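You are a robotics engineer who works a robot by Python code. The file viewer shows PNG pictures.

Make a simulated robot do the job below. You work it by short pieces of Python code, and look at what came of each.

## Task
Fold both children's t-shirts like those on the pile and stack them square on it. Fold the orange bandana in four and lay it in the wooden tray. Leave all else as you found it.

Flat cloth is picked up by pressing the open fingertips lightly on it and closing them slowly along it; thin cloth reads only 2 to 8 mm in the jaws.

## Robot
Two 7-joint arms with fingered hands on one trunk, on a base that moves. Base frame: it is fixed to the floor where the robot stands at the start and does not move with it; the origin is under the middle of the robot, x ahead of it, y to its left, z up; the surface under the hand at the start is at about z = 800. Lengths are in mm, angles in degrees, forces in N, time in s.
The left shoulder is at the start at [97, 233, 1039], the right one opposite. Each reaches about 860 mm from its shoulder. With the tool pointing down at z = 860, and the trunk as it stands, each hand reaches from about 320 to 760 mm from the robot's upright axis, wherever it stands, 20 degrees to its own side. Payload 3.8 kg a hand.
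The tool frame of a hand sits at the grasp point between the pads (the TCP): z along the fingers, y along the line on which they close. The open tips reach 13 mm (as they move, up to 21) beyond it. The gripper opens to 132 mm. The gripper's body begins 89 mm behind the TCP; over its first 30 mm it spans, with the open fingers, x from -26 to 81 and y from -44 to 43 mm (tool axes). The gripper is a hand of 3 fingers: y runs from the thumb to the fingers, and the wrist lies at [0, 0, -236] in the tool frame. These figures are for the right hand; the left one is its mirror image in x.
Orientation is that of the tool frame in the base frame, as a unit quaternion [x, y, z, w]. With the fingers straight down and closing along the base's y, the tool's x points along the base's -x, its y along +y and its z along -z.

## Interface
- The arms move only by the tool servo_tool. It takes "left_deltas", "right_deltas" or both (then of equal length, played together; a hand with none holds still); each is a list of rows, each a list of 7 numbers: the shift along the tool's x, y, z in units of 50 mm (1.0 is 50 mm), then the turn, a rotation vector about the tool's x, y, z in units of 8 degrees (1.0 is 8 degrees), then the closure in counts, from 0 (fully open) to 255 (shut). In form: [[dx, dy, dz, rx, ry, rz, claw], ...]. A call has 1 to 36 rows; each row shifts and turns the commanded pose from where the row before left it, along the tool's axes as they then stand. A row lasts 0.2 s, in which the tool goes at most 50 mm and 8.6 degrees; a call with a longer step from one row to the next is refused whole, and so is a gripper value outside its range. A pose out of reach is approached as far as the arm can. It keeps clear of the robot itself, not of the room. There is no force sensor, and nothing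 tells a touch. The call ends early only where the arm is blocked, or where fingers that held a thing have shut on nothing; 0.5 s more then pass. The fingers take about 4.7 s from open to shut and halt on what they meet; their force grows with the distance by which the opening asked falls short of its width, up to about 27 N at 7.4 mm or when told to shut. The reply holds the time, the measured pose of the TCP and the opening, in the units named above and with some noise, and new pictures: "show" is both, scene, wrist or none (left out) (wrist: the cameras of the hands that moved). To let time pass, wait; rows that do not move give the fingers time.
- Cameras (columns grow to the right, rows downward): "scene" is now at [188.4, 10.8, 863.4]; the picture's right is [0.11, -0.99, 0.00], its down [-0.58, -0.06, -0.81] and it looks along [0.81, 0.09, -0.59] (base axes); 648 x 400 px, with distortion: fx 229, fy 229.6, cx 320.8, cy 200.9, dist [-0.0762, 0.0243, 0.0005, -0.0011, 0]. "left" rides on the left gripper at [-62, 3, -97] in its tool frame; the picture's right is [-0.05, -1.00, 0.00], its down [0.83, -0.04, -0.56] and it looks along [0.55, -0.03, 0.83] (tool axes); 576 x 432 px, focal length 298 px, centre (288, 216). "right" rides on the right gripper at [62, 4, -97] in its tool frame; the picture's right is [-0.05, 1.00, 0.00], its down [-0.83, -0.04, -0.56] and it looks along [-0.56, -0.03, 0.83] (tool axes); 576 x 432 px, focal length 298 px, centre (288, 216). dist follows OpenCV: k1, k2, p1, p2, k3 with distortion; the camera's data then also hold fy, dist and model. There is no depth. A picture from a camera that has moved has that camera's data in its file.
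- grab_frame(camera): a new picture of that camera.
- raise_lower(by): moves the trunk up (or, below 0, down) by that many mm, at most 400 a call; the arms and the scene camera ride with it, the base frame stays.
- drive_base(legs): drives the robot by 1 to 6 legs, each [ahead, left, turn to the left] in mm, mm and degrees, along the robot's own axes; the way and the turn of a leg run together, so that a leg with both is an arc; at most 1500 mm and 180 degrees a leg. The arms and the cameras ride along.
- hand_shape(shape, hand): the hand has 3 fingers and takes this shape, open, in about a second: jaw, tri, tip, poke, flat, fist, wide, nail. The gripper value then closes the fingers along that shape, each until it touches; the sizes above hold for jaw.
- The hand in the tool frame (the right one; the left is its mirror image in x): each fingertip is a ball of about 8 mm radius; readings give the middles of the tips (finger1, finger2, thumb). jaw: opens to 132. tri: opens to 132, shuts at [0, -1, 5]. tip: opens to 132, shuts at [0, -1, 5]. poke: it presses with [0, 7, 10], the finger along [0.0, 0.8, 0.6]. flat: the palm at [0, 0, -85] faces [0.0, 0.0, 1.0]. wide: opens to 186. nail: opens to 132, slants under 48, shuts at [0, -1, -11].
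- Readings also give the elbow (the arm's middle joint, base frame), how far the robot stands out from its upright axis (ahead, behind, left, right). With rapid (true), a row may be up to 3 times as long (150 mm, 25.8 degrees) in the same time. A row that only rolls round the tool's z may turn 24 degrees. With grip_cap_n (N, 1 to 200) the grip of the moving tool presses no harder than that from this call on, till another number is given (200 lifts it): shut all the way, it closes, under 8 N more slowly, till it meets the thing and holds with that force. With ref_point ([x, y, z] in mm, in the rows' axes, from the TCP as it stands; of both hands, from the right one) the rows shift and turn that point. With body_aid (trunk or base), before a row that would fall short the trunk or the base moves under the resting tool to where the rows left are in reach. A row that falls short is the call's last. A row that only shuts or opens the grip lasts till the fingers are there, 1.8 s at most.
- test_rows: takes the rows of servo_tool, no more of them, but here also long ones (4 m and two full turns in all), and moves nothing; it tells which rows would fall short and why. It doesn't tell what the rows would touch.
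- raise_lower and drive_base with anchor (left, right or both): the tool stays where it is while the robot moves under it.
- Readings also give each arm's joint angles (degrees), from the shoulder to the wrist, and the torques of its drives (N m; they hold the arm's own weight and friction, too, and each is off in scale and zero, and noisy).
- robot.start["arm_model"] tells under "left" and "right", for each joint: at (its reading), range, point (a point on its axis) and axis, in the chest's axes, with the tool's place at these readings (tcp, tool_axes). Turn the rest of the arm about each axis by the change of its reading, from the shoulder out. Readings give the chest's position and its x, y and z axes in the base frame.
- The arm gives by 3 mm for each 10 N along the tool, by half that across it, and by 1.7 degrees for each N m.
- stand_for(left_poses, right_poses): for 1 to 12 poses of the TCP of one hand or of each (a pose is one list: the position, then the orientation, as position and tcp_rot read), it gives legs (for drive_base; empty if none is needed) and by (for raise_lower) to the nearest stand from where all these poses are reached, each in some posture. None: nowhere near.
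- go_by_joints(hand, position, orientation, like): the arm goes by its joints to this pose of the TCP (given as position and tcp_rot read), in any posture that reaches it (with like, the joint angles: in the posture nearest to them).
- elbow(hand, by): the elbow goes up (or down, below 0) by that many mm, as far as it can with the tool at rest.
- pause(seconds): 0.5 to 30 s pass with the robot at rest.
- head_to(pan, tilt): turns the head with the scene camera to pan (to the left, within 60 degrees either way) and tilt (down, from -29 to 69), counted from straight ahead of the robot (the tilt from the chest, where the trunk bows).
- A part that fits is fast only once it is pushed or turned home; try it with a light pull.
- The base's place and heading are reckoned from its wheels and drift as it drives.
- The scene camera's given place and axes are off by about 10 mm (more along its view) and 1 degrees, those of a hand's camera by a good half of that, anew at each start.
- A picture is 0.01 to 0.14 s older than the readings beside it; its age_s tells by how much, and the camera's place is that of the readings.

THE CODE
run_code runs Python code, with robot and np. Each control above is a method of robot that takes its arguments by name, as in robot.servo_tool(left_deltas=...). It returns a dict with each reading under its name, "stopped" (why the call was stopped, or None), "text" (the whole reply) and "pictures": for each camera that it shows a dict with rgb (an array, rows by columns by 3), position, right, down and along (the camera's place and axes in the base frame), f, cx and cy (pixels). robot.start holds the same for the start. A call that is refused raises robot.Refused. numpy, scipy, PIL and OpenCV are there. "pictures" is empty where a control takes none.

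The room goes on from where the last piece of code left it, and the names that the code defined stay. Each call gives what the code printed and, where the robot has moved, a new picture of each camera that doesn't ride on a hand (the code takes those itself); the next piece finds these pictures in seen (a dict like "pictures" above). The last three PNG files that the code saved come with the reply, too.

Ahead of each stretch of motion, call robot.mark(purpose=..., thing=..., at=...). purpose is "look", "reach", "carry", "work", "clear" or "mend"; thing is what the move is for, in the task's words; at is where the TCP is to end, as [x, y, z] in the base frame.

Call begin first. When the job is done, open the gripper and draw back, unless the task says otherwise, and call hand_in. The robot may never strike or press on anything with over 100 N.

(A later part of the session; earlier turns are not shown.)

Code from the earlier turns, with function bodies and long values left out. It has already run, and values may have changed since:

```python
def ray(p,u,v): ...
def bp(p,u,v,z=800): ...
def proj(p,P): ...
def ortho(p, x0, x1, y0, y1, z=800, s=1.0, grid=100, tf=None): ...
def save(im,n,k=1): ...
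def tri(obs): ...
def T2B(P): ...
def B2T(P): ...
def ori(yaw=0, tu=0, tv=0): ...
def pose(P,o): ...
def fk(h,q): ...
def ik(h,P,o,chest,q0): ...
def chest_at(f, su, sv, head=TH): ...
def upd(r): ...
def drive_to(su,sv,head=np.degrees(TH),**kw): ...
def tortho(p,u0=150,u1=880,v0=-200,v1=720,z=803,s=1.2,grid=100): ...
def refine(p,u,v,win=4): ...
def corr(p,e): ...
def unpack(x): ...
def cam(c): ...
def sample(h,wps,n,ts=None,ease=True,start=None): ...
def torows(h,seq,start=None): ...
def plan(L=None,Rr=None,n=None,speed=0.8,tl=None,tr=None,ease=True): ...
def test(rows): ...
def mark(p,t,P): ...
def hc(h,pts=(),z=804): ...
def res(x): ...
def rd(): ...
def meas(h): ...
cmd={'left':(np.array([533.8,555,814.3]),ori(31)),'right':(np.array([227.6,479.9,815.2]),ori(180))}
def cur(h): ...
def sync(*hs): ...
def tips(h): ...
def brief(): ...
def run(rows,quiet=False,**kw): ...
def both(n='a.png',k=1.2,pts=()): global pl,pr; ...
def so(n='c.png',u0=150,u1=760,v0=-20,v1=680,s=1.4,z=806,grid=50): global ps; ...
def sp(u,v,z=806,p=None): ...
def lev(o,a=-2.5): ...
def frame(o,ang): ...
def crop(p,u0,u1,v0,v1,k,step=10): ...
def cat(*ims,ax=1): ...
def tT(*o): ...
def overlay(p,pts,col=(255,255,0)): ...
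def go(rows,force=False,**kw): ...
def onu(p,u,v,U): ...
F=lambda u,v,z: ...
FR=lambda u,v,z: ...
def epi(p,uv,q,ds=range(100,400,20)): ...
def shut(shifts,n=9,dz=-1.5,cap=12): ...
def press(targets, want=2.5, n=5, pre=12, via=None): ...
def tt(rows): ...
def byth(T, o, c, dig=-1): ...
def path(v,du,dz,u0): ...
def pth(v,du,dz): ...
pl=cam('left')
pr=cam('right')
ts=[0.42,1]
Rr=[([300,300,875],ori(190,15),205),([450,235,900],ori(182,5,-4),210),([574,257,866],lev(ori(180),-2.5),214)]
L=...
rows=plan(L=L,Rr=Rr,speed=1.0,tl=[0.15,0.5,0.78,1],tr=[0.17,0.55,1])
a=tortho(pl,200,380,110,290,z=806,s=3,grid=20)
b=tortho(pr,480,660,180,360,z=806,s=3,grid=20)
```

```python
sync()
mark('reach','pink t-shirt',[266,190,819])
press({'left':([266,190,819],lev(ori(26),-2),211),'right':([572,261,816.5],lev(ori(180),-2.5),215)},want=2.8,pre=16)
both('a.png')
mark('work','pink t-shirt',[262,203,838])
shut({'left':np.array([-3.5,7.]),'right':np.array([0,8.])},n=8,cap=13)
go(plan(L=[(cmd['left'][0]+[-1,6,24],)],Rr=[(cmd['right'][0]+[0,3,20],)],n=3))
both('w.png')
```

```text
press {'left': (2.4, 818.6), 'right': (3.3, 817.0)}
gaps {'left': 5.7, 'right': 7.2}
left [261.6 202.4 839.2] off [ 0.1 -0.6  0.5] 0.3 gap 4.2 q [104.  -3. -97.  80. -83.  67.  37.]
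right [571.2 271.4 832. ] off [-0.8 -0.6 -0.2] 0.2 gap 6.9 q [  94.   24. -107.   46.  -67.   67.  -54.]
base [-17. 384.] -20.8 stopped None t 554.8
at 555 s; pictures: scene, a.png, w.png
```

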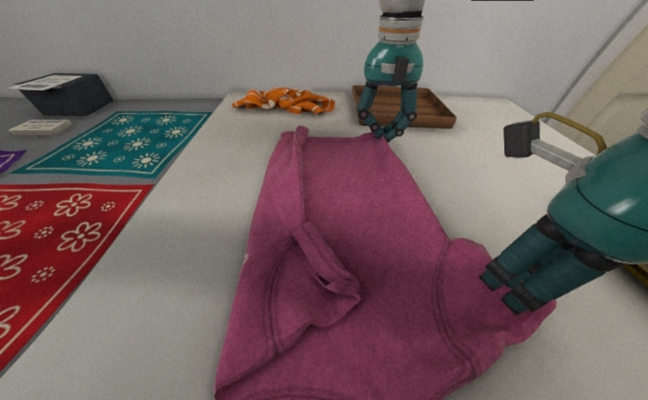

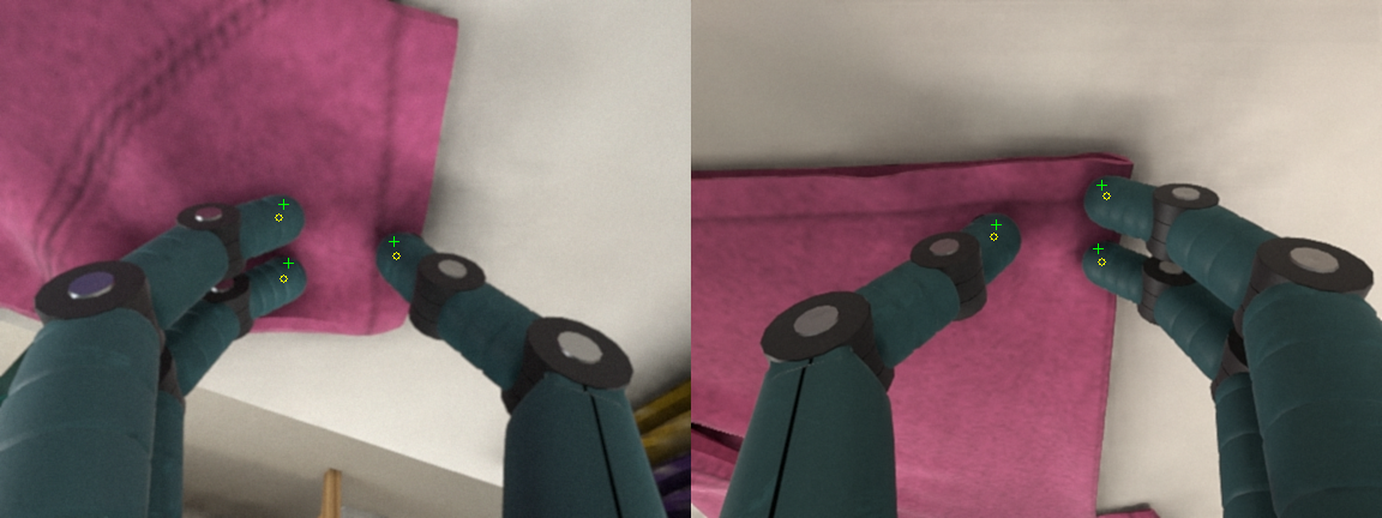

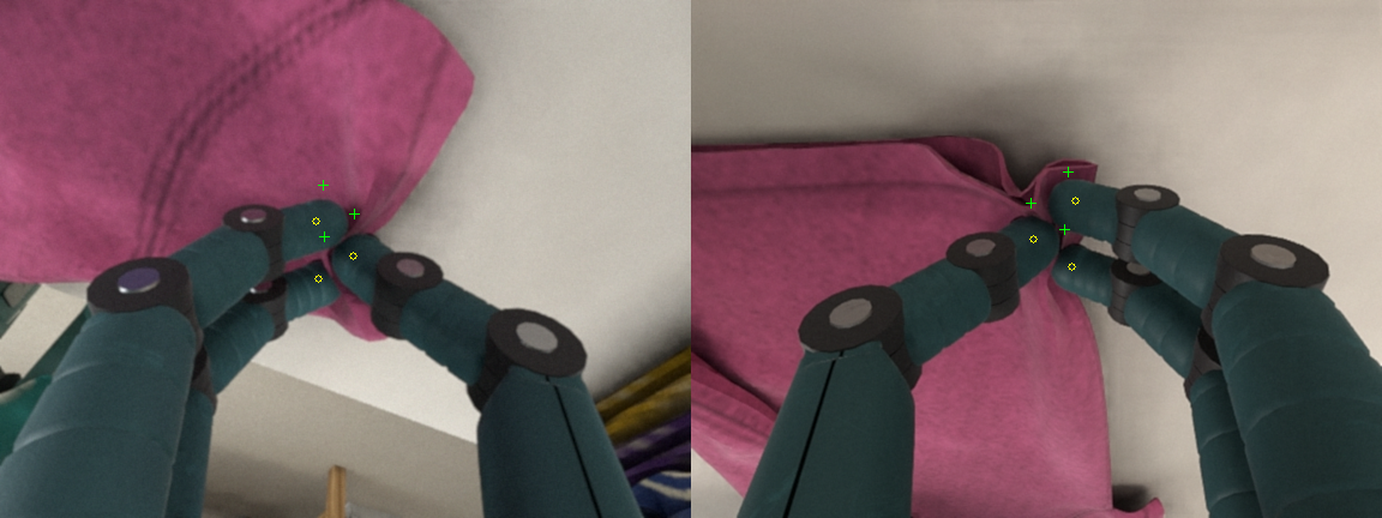

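```python
mark('work','pink t-shirt',[266,414,846])
L=[([262,227,880],ori(20,-10)),([263,299,908],ori(4,-25)),([265,369,886],ori(-10,-42)),([266,414,846],ori(-17,-52))]
Rr=[([572,280,849],ori(180,-8,-8)),([572,300,863],ori(180,-19,-16)),([573,325,856],ori(180,-30,-25)),([573,342,836],ori(180,-37,-31))]
ts=[0.22,0.5,0.78,1]
rows=plan(L=L,Rr=Rr,speed=0.75,tl=ts,tr=ts);print(len(rows['left']))
go(rows)
both('w.png');so(u0=150,u1=700,v0=200,v1=600,s=1.7)
```

```text
15
left [266.7 414.3 846.4] off [0.7 0.3 0.4] 0.2 gap 4.2 q [  79.   61. -111.  127. -139.    4.    2.]
right [571.7 342.4 834.6] off [-1.3  0.4 -1.4] 0.2 gap 6.6 q [  99.   -3. -126.   45.  -98.   75.  -12.]
base [-17. 384.] -20.8 stopped None t 558.8
at 559 s; pictures: scene, w.png, c.png
```

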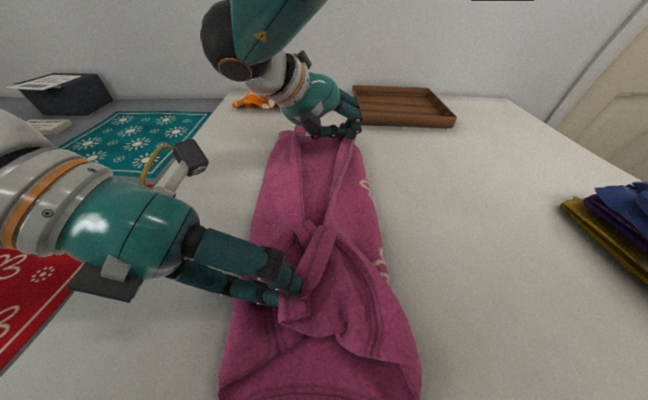

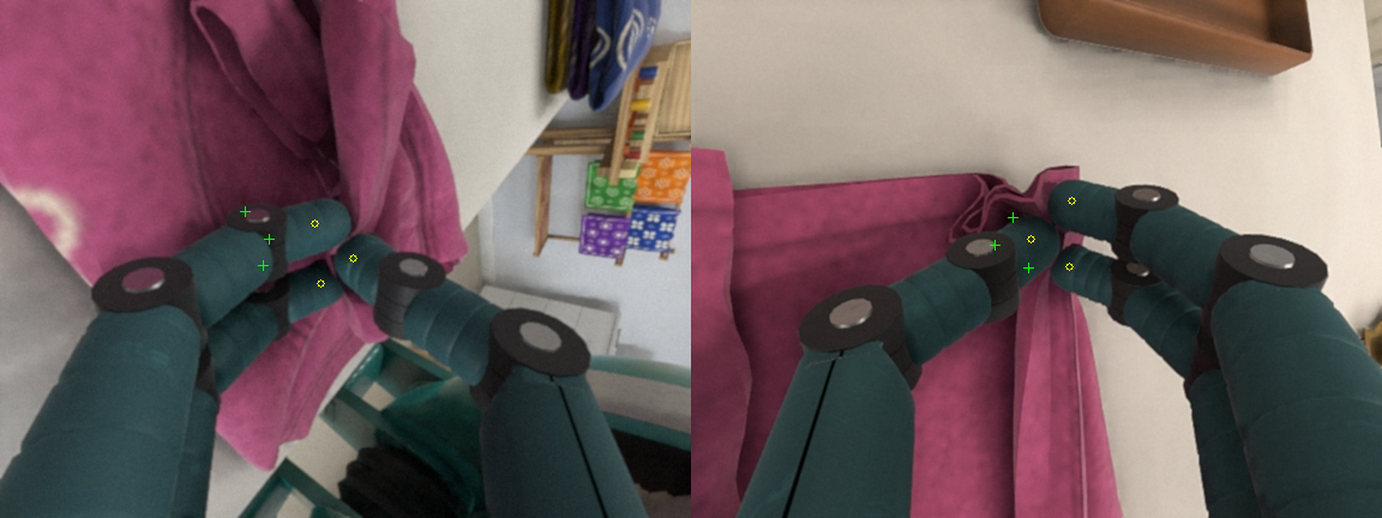

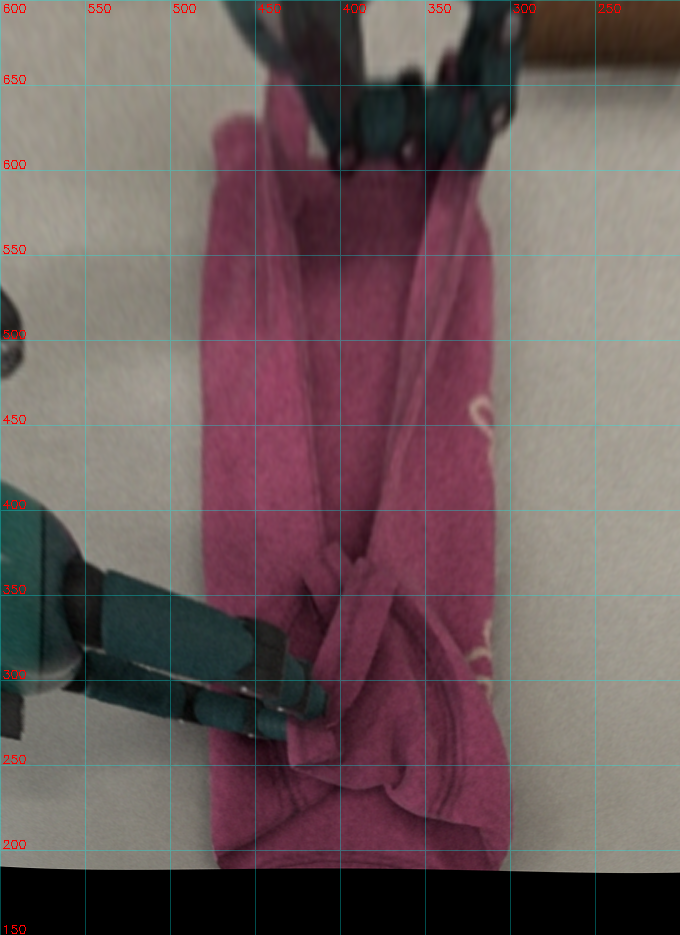

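```python
mark('clear','pink t-shirt',[264,452,850])
ts=[0.42,1]
rows=plan(L=[([265,419,846],ori(-16,-47),205),([262,452,838],ori(-14,-26),205)],Rr=[([573,344,831],ori(180,-30,-28),208),([572,386,823],ori(180,-8,-18),208)],n=11,tl=ts,tr=ts,ease=False)
go(rows,quiet=True)
mark('reach','pink t-shirt',[566,440,862])
L=[([275,460,885],ori(-5,-18),205),([430,465,905],ori(50,-8,-2),203),([562,445,862],lev(ori(90,-4,0),-2),200)]
Rr=[([570,384,862],ori(172,-4,-14),208),([562,345,880],ori(130,2,-6),203),([566,340,860],lev(ori(90,4,0),-2.5),200)]
rows=plan(L=L,Rr=Rr,speed=1.0,tl=[0.18,0.6,1],tr=[0.15,0.55,1]);print(len(rows['left']),tt(rows))
go(rows)
both('w.png');so(u0=150,u1=700,v0=200,v1=600,s=1.7)
a=tortho(pl,460,660,270,510,z=809,s=2.5,grid=20)
b=tortho(pr,460,660,270,510,z=809,s=2.5,grid=20)
save(cat(a,b),'a.png')
print(tips('left').round(1),tips('right').round(1))
```

```text
21 OK
left [562.1 443.4 859.8] off [ 0.1 -1.6 -2.2] 0.2 gap 27.6 q [  99.   21. -112.   45.  -54.   66.   34.]
right [565.4 339.8 859.5] off [-0.6 -0.2 -0.5] 0.4 gap 28.5 q [  95.   18. -102.   39.  -63.   71.   34.]
base [-17. 384.] -20.8 stopped None t 567.6
[[540.  455.3 855. ]
 [539.7 431.  856.3]
 [584.9 443.  854.9]] [[544.3 327.9 854. ]
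 [543.  352.3 856.4]
 [587.7 340.3 855.1]]
at 568 s; pictures: scene, w.png, c.png, a.png
```

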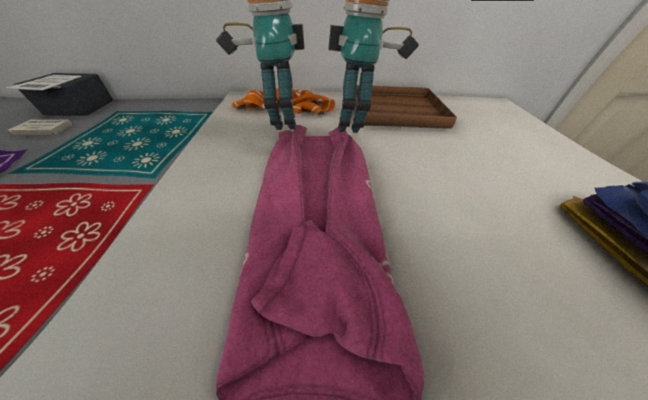

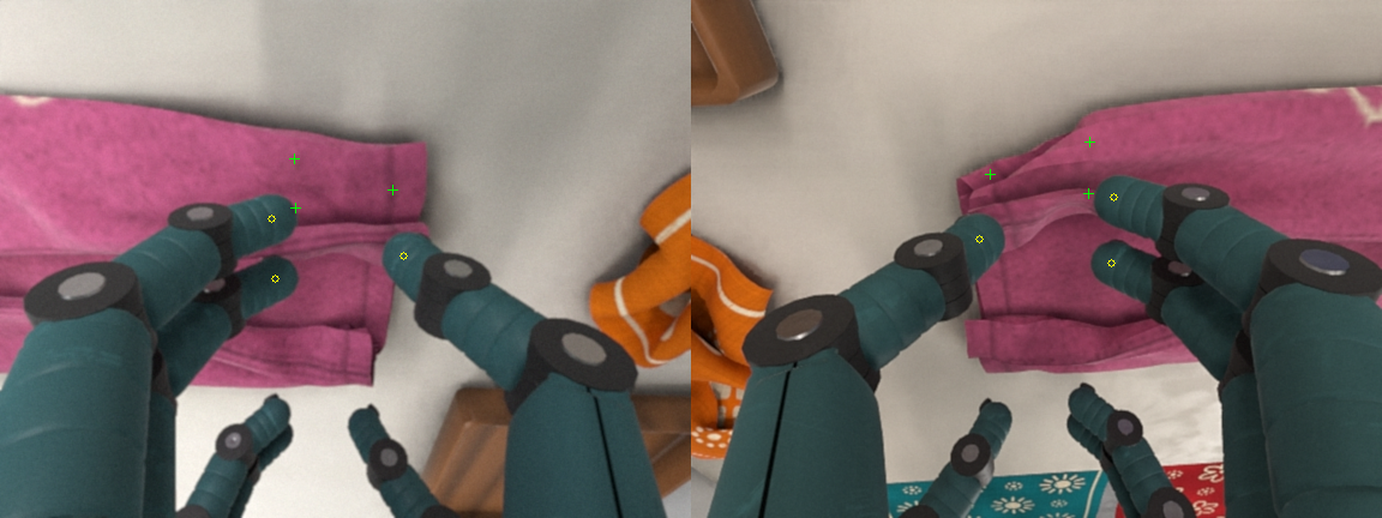

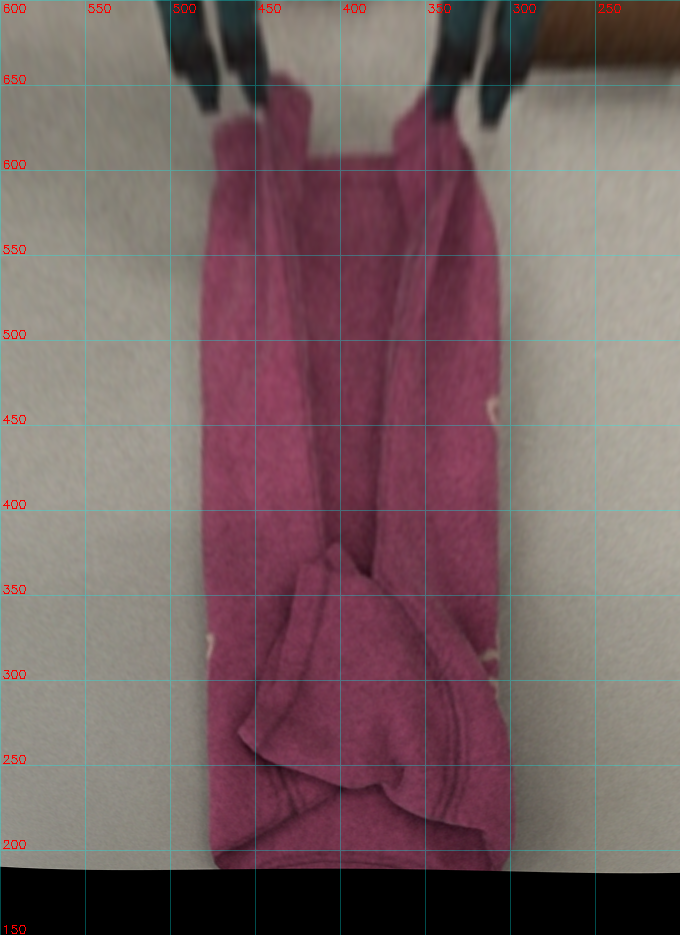

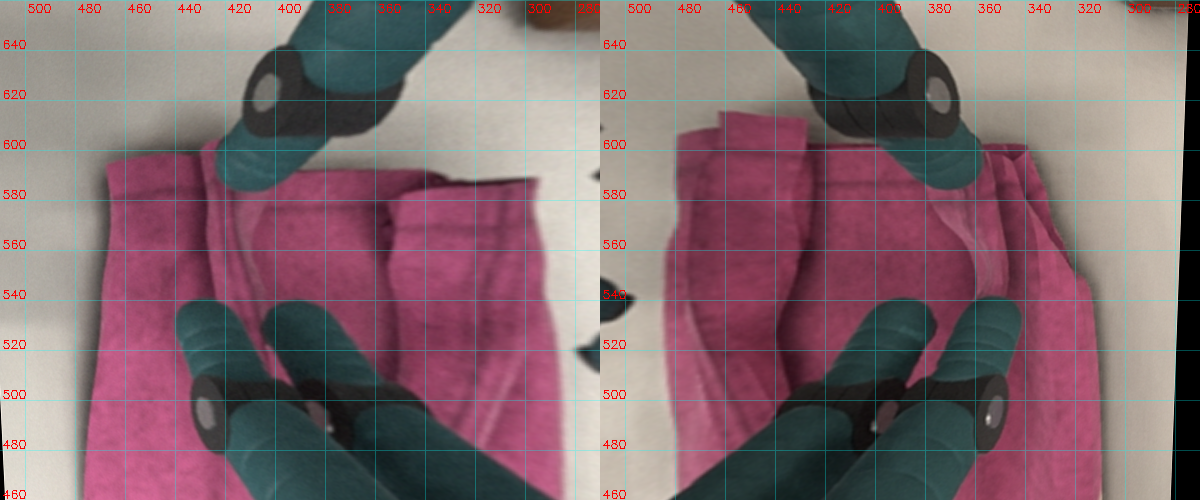

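```python
sync()
mark('reach','pink t-shirt',[564,449,822])
press({'left':([564,449,821],lev(ori(90,-4,0),-2),199),'right':([568,350,820],lev(ori(90,4,0),-2.5),199)},want=3,pre=22)
both('a.png')
mark('work','pink t-shirt',[552,449,850])
shut({'left':np.array([-7,0.]),'right':np.array([-8,0.])},n=9,cap=14)
go(plan(L=[(cmd['left'][0]+[-6,0,35],)],Rr=[(cmd['right'][0]+[-6,0,35],)],n=4))
both('w.png')
```

```text
press {'left': (0.5, 818.5), 'right': (3.5, 820.5)}
press {'left': (3.4, 817.4), 'right': (3.8, 820.8)}
gaps {'left': 11.1, 'right': 9.3}
left [551.6 448.8 848.1] off [ 0.6 -0.2  0.6] 0.2 gap 7.5 q [  98.   22. -112.   49.  -55.   63.   36.]
right [553.2 350.4 850.1] off [-0.8  0.4 -0.4] 0.4 gap 4.5 q [  95.   20. -102.   44.  -64.   69.   38.]
base [-17. 384.] -20.8 stopped None t 575.3
at 575 s; pictures: scene, a.png, w.png
```

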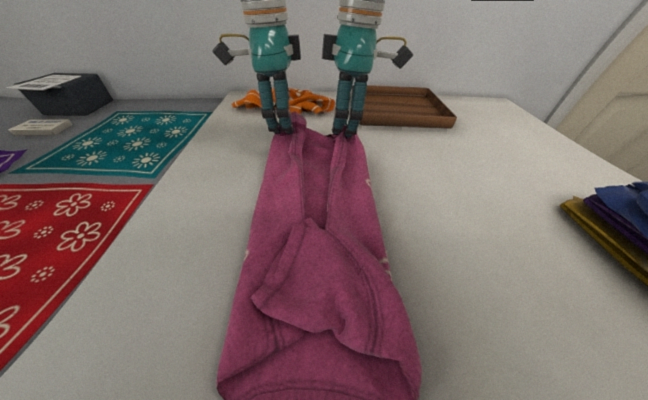

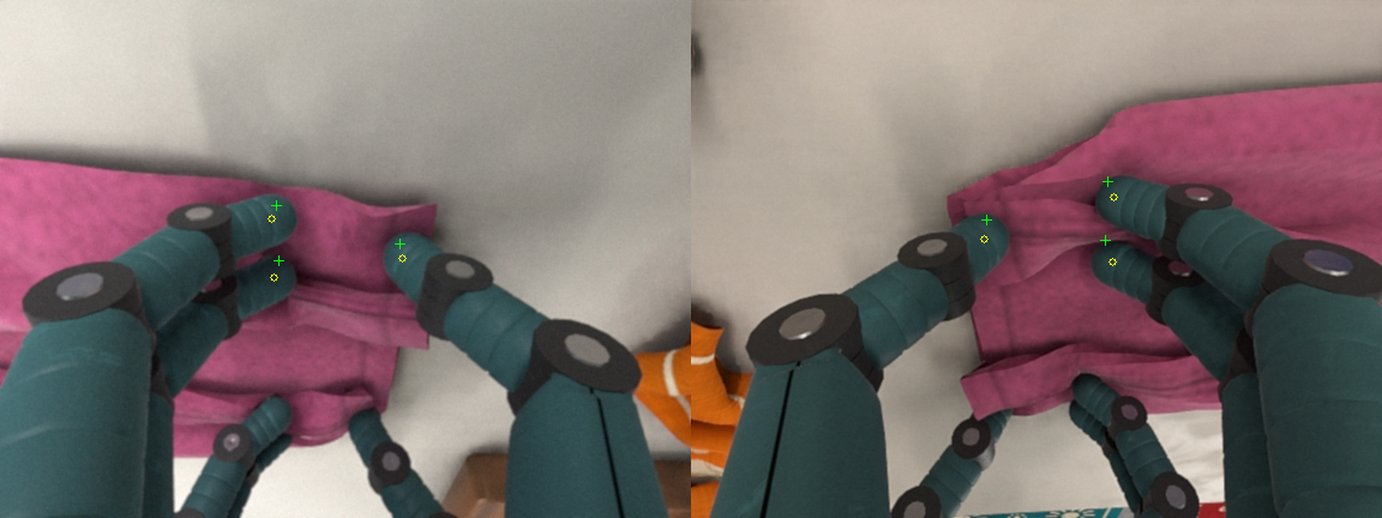

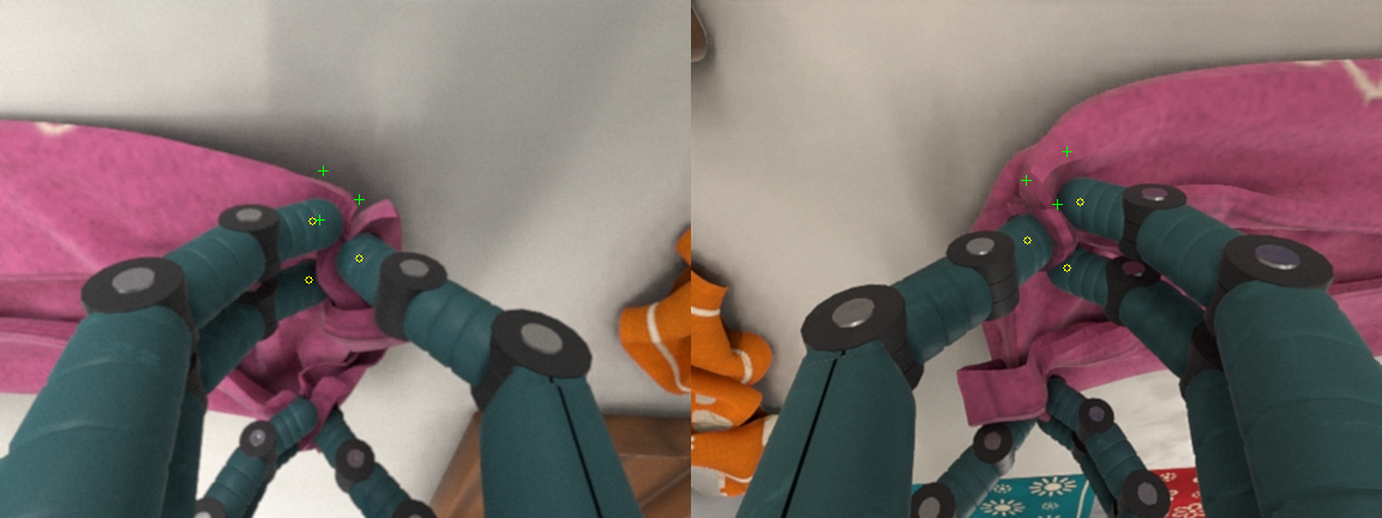

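```python
mark('work','pink t-shirt',[233,451,830])
go(plan(L=[([528,450,885],ori(90,-4,-8)),([492,451,912],ori(90,-3,-20))],Rr=[([531,349,885],ori(90,4,-8)),([496,347,912],ori(90,3,-20))],speed=0.7))
both('w.png');ps=cam('scene');save(crop(ps,230,410,50,230,5),'b.png')
```

```text
left [492.1 451.  912.3] off [0.1 0.  0.3] 0.4 gap 5.1 q [ 122.   34. -129.  100.  -88.   34.   88.]
right [496.  347.5 912. ] off [-0.   0.5  0. ] 0.5 gap 4.5 q [ 116.   35. -119.   98.  -93.   43.   89.]
base [-17. 384.] -20.8 stopped None t 577.7
at 578 s; pictures: scene, w.png, b.png
```

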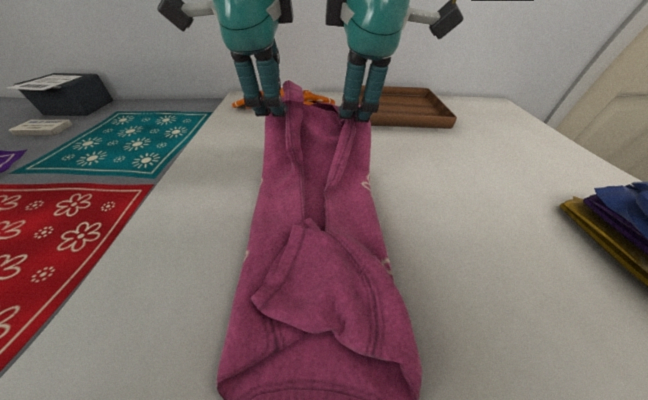

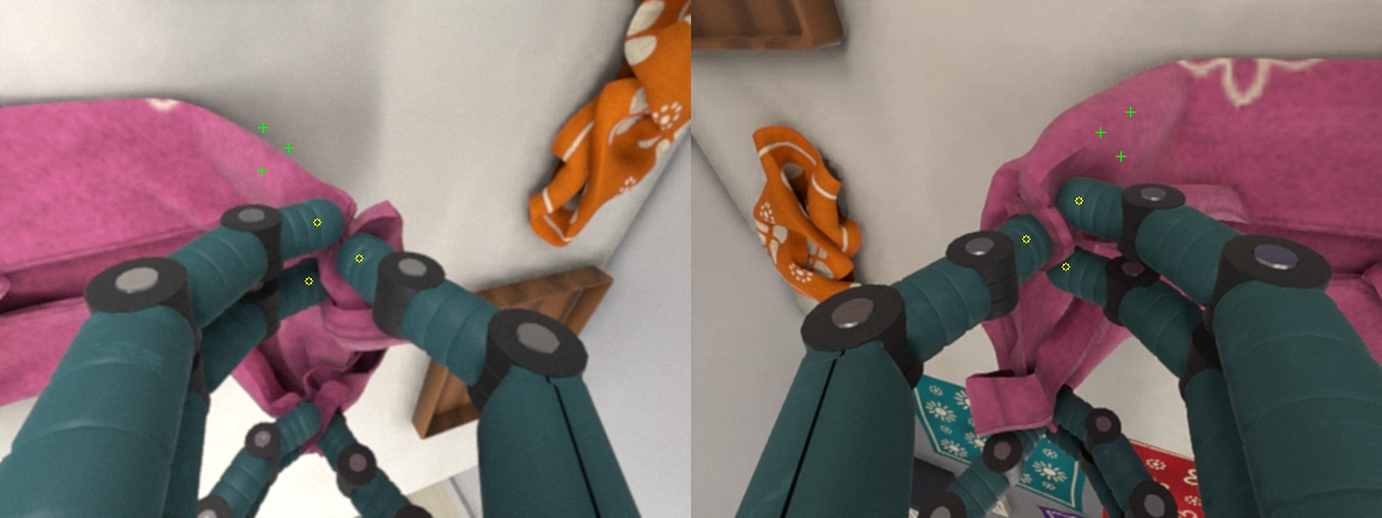

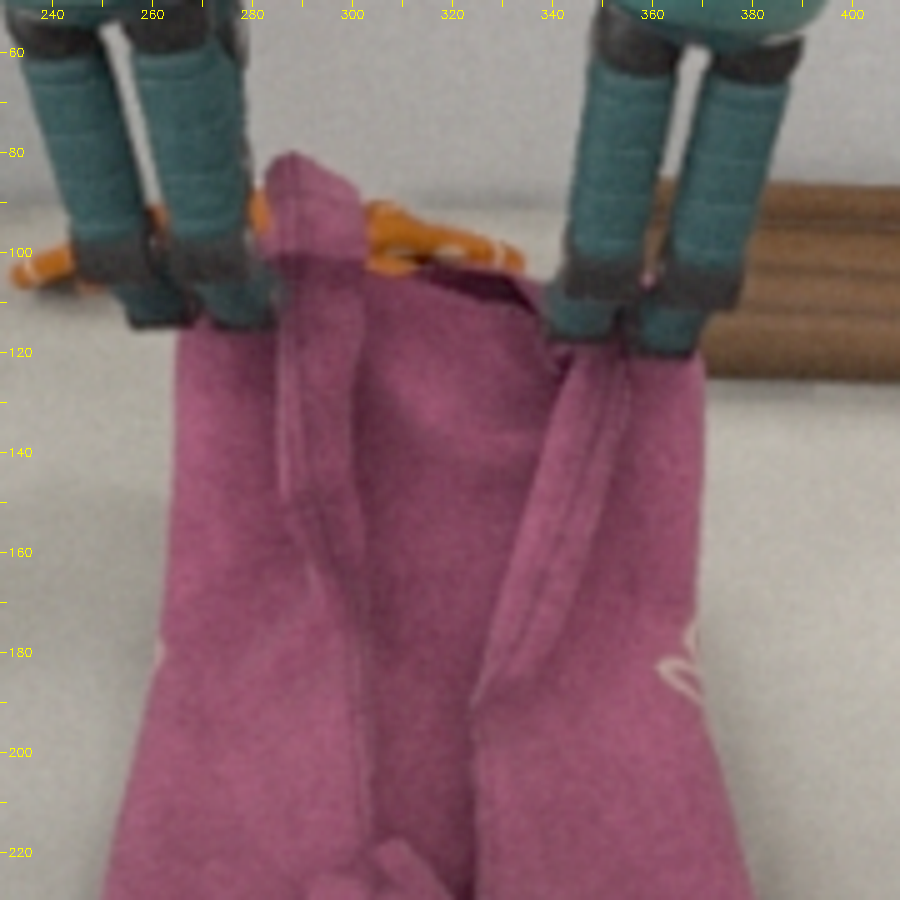

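```python
drive_to(-227,384);sync()
press({'left':([233,452,829],ori(90,0,-30),255),'right':([240,346,825],ori(90,0,-30),255)},want=2.2,pre=18,via={'left':[([250,452,885],ori(90,-1,-26))],'right':[([256,346,885],ori(90,1,-26))]})
both('w.png');so(u0=60,u1=560,v0=150,v1=600,s=1.8)
brief()
```

```text
press {'left': (5.2, 832.0), 'right': (4.8, 827.6)}
press {'left': (4.5, 834.3), 'right': (3.3, 828.7)}
left [232.6 452.5 834.3] off [-0.4  0.5  4.5] 0.6 gap 5.1 q [ 111.   29. -127.  112. -132.   50.  129.]
right [239.1 345.7 828.7] off [-0.9 -0.3  3.3] 0.5 gap 4.2 q [ 109.   26. -124.  108. -129.   51.  126.]
base [-228.  394.] -21.1 stopped None t 583.5
at 583 s; pictures: scene, w.png, c.png
```

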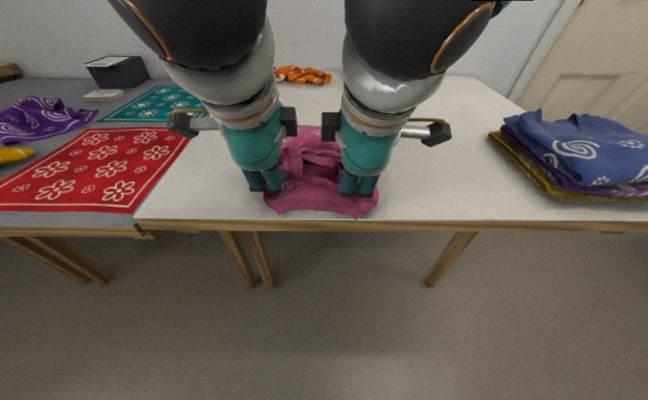

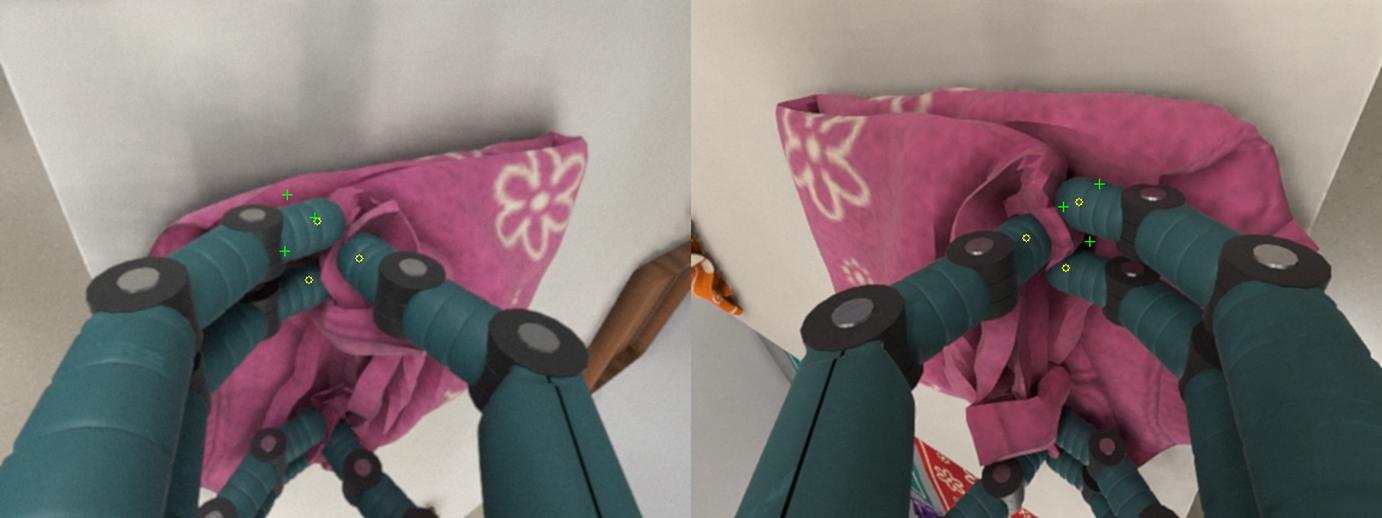

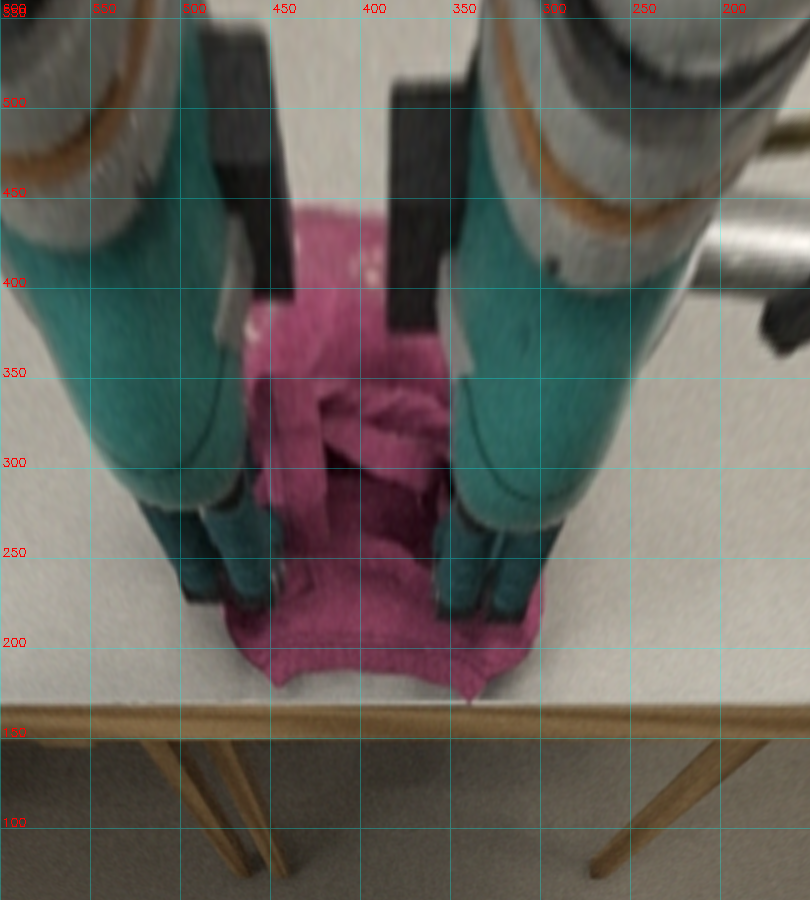

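```python
sync()
for it in range(2):
    W={h:[(cmd[h][0]-[0,0,4.5 if it==0 else 3],)] for h in ('left','right') if meas(h)[0][2]-cmd[h][0][2]<1.6}
    if not W: break
    run(plan(L=W.get('left'),Rr=W.get('right'),n=1),quiet=True)
    print({h:(round(meas(h)[0][2]-cmd[h][0][2],1),round(meas(h)[0][2],1)) for h in cmd})
mark('work','pink t-shirt',[185,452,828])
go(plan(L=[(cmd['left'][0]+[-48,0,-0.5],)],Rr=[(cmd['right'][0]+[-48,0,-0.5],)],n=6))
both('w.png');so(u0=60,u1=560,v0=150,v1=600,s=1.8)
```

```text
{'left': (np.float64(0.0), np.float64(829.8)), 'right': (np.float64(2.1), np.float64(826.3))}
{'left': (np.float64(-0.1), np.float64(826.7)), 'right': (np.float64(1.9), np.float64(826.1))}
left [185.3 452.3 826.9] off [ 0.8 -0.3  0.6] 0.2 gap 4.8 q [ 109.   28. -126.  119. -137.   57.  137.]
right [192.8 345.6 825. ] off [ 1.7 -0.1  1.3] 0.3 gap 4.2 q [ 108.   25. -123.  116. -134.   57.  135.]
base [-228.  394.] -21.1 stopped None t 586.3
at 586 s; pictures: scene, w.png, c.png
```

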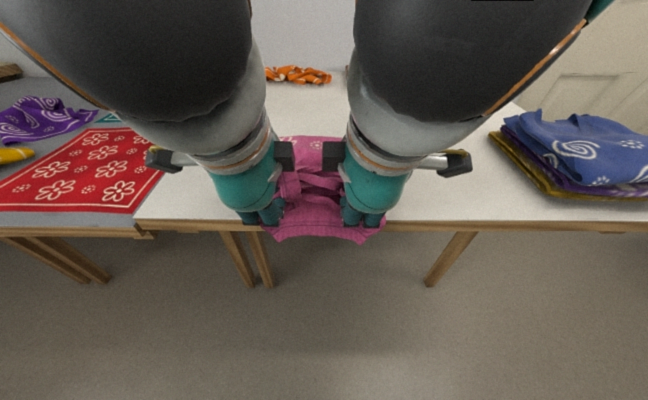

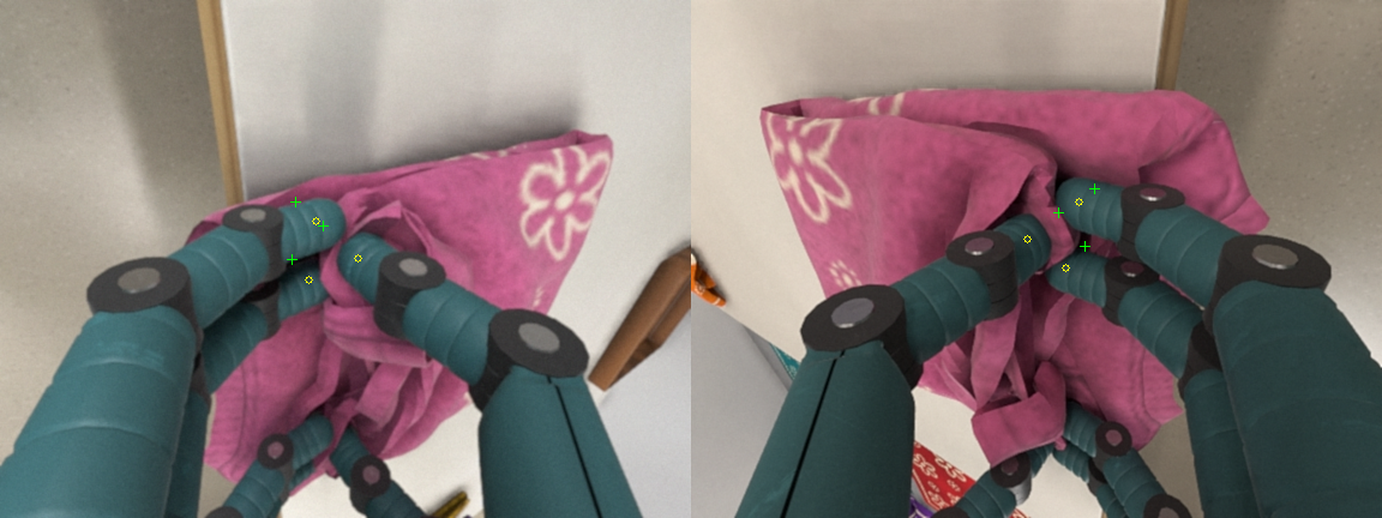

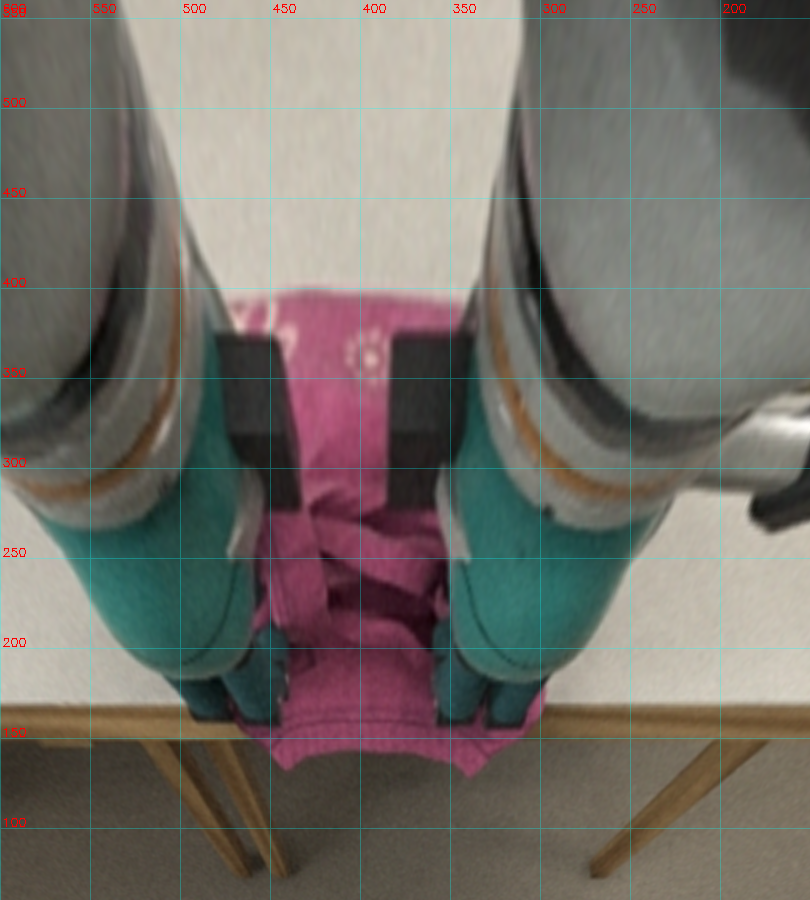

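```python
mark('work','pink t-shirt',[115,452,815])
def path(v,du,dz):
    return [byth([218+du,v,833+dz],ori(90,0,-16),190),byth([185+du,v,829+dz],ori(90,0,-18),188),byth([142+du,v,825+dz],ori(90,0,-34),160)]
ts=[0.45,0.68,1]
rows=plan(L=path(452,0,2),Rr=path(343,6,-1),n=14,tl=ts,tr=ts,ease=False)
go(rows)
print(tips('left').round(1),tips('right').round(1))
both('w.png');ps=cam('scene');save(crop(ps,235,405,120,265,6),'b.png')
```

```text
left [112.3 452.4 814. ] off [0.5 0.4 1.4] 0.3 gap 47.7 q [ 103.   22. -124.  130. -145.   75.  149.]
right [118.3 343.6 810.7] off [0.5 0.6 1.1] 0.2 gap 48.0 q [ 103.   20. -123.  126. -142.   74.  148.]
base [-228.  394.] -21.1 stopped None t 590.2
[[ 88.4 464.7 792.5]
 [ 88.9 440.7 791.3]
 [141.7 452.3 829.3]] [[ 95.2 332.  788.1]
 [ 94.1 355.7 787.6]
 [147.9 343.3 826. ]]
at 590 s; pictures: scene, w.png, b.png
```

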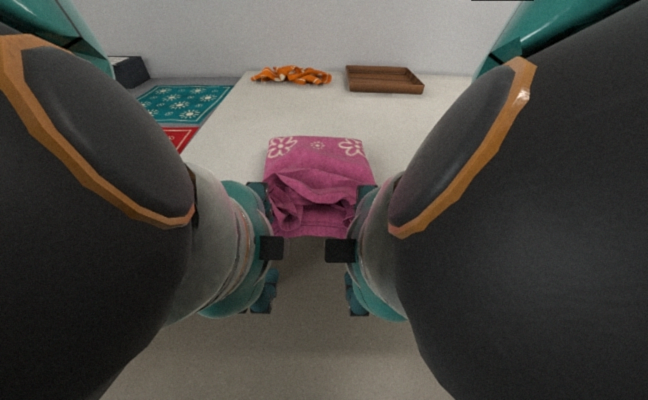

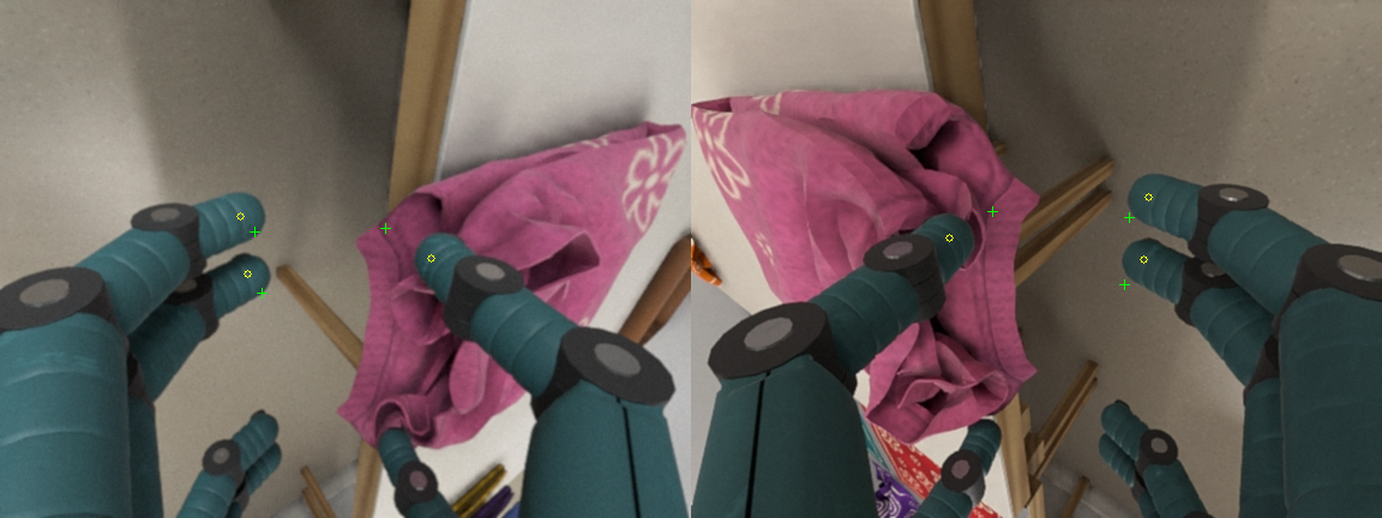

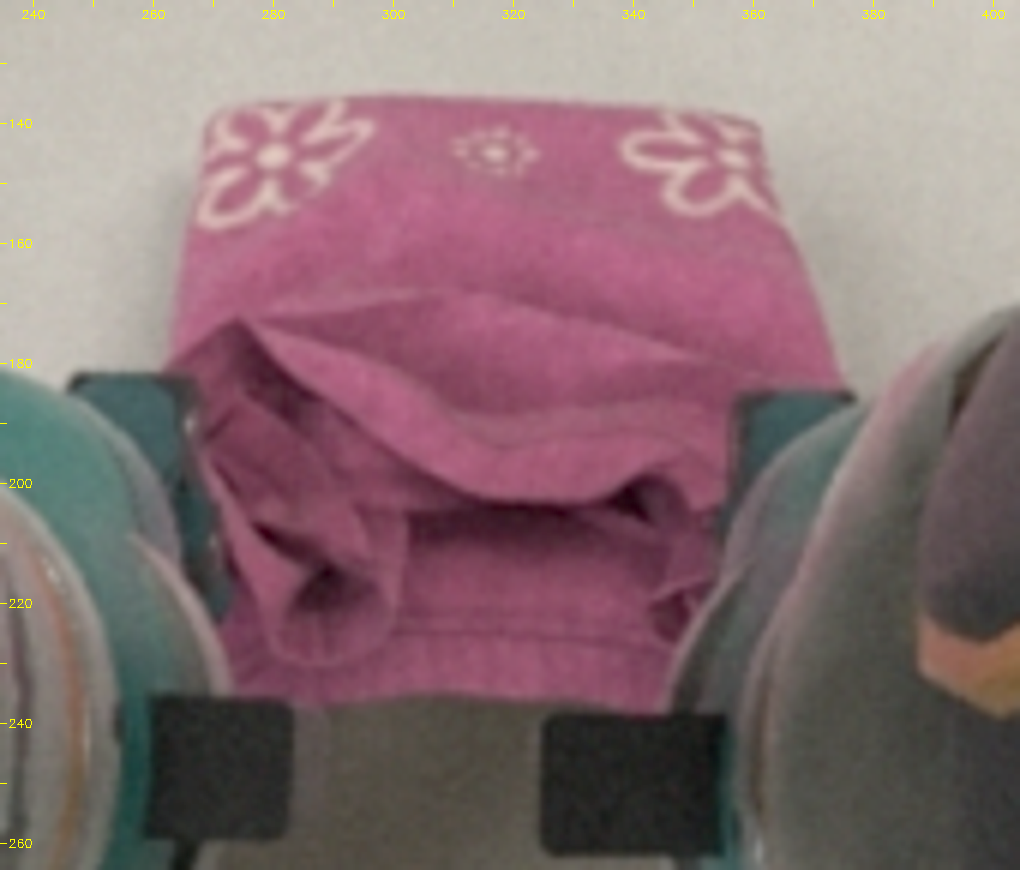

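```python
print(tT((ps,274,173),(pl,497,220)),tT((ps,274,173),(pr,150,346)),tT((ps,318,202),(pr,190,277)))
o=ori(90,0,-42)
mark('work','pink t-shirt',[110,446,798])
def path(v,du,dz):
    return [byth([150+du,v,868+dz],o,95),byth([208+du,v,874+dz],o,40),byth([232+du,v,845+dz],o,35)]
rows=plan(L=path(447,0,2),Rr=path(341,4,0),n=14,tl=[0.42,0.8,1],tr=[0.42,0.8,1],ease=False)
go(rows)
print(tips('left').round(1),tips('right').round(1))
both('w.png')
```

```text
(array([201. , 448.5, 859.8]), [array([0.5, 0.7]), array([ 3. , -0.5])]) (array([203.4, 450.5, 857.1]), [array([-0.5,  1.3]), array([-3.1, -0. ])]) (array([171.9, 392.1, 835.2]), [array([-0.4,  1.3]), array([-3.6, -0.2])])
NOT RUN: right hand would fall short: row 3, 4 (row 3: the arm would meet the robot's body; short by 6.0 mm and 1.0 degrees; another posture of the arm reaches the last pose; with body_aid the robot looks for a place from which the rows are in reach)
left 
Traceback (most recent call last):
  File "code188", line 7, in <module>
    go(rows)
    ~~^^^^^^
  File "code41", line 7, in go
    print('NOT RUN:',t['text'].split('fingertips at')[0][:600]);raise SystemExit
                                                                ^^^^^^^^^^^^^^^^
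SystemExit
at 590 s; pictures: scene
```

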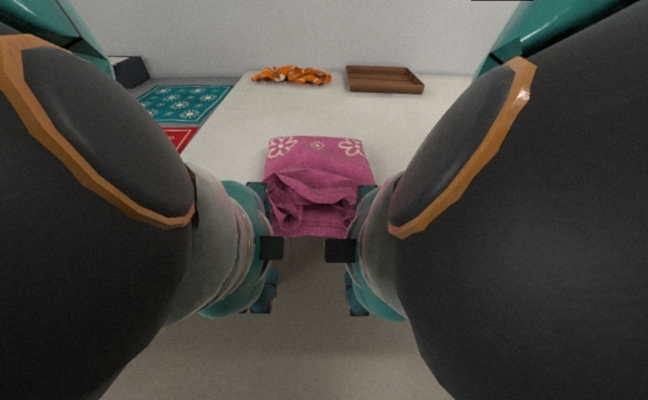

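```python
def path(v,du,dz):
    return [byth([158+du,v,870+dz],ori(90,0,-34),95),byth([208+du,v,875+dz],ori(90,0,-40),40),byth([232+du,v,845+dz],o,35)]
rows=plan(L=path(449,0,2),Rr=path(337,4,0),n=14,tl=[0.42,0.8,1],tr=[0.42,0.8,1],ease=False)
go(rows)
print(tips('left').round(1),tips('right').round(1))
both('w.png')
```

```text
NOT RUN: right hand would fall short: row 4, 5 (row 4: the arm would meet the robot's body; short by 5.0 mm and 0.0 degrees; another posture of the arm reaches the last pose; with body_aid the robot looks for a place from which the rows are in reach)
left 
Traceback (most recent call last):
  File "code189", line 4, in <module>
    go(rows)
    ~~^^^^^^
  File "code41", line 7, in go
    print('NOT RUN:',t['text'].split('fingertips at')[0][:600]);raise SystemExit
                                                                ^^^^^^^^^^^^^^^^
SystemExit
at 590 s; pictures: scene
```

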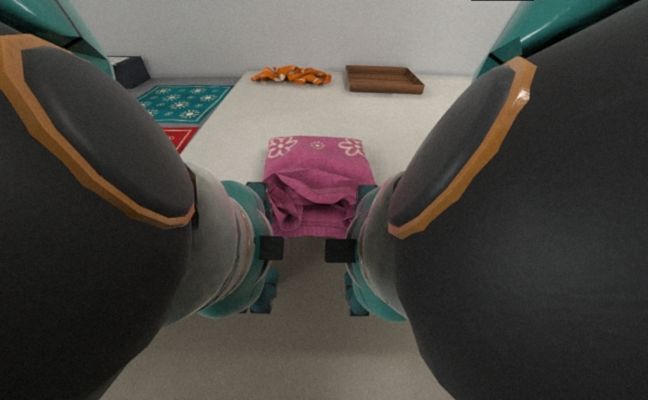

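```python
done=False
for (u1,z1,t1,c1) in ((175,862,-34,130),(180,866,-30,120),(180,866,-38,130),(185,870,-26,130)):
  for (vl,vr) in ((449,337),(452,332),(455,326)):
    def path(v,du,dz):
        return [byth([u1+du,v,z1+dz],ori(90,0,t1),c1),byth([210+du,v,874+dz],ori(90,0,-39),50),byth([232+du,v,845+dz],o,35)]
    rows=plan(L=path(vl,0,2),Rr=path(vr,4,0),n=14,tl=[0.3,0.78,1],tr=[0.3,0.78,1],ease=False)
    s=tt(rows);print(u1,z1,t1,vl,vr,s[:90])
    if s=='OK': done=True;break
  if done: break
go(rows)
print(tips('left').round(1),tips('right').round(1))
both('w.png')
```

```text
175 862 -34 449 337 OK
left [179.9 449.2 808.6] off [-0.1  0.2  1.7] 0.2 gap 113.7 q [ 100.   24. -124.  120. -151.   76.  144.]
right [184.2 337.2 806.5] off [0.2 0.2 1.6] 0.3 gap 112.2 q [ 102.   21. -126.  118. -149.   74.  146.]
base [-228.  394.] -21.1 stopped None t 593.6
[[134.3 461.3 760.6]
 [134.7 437.4 762. ]
 [231.6 448.2 849. ]] [[138.3 325.4 759.7]
 [140.  349.1 759.6]
 [236.4 337.1 848.2]]
at 594 s; pictures: scene, w.png
```

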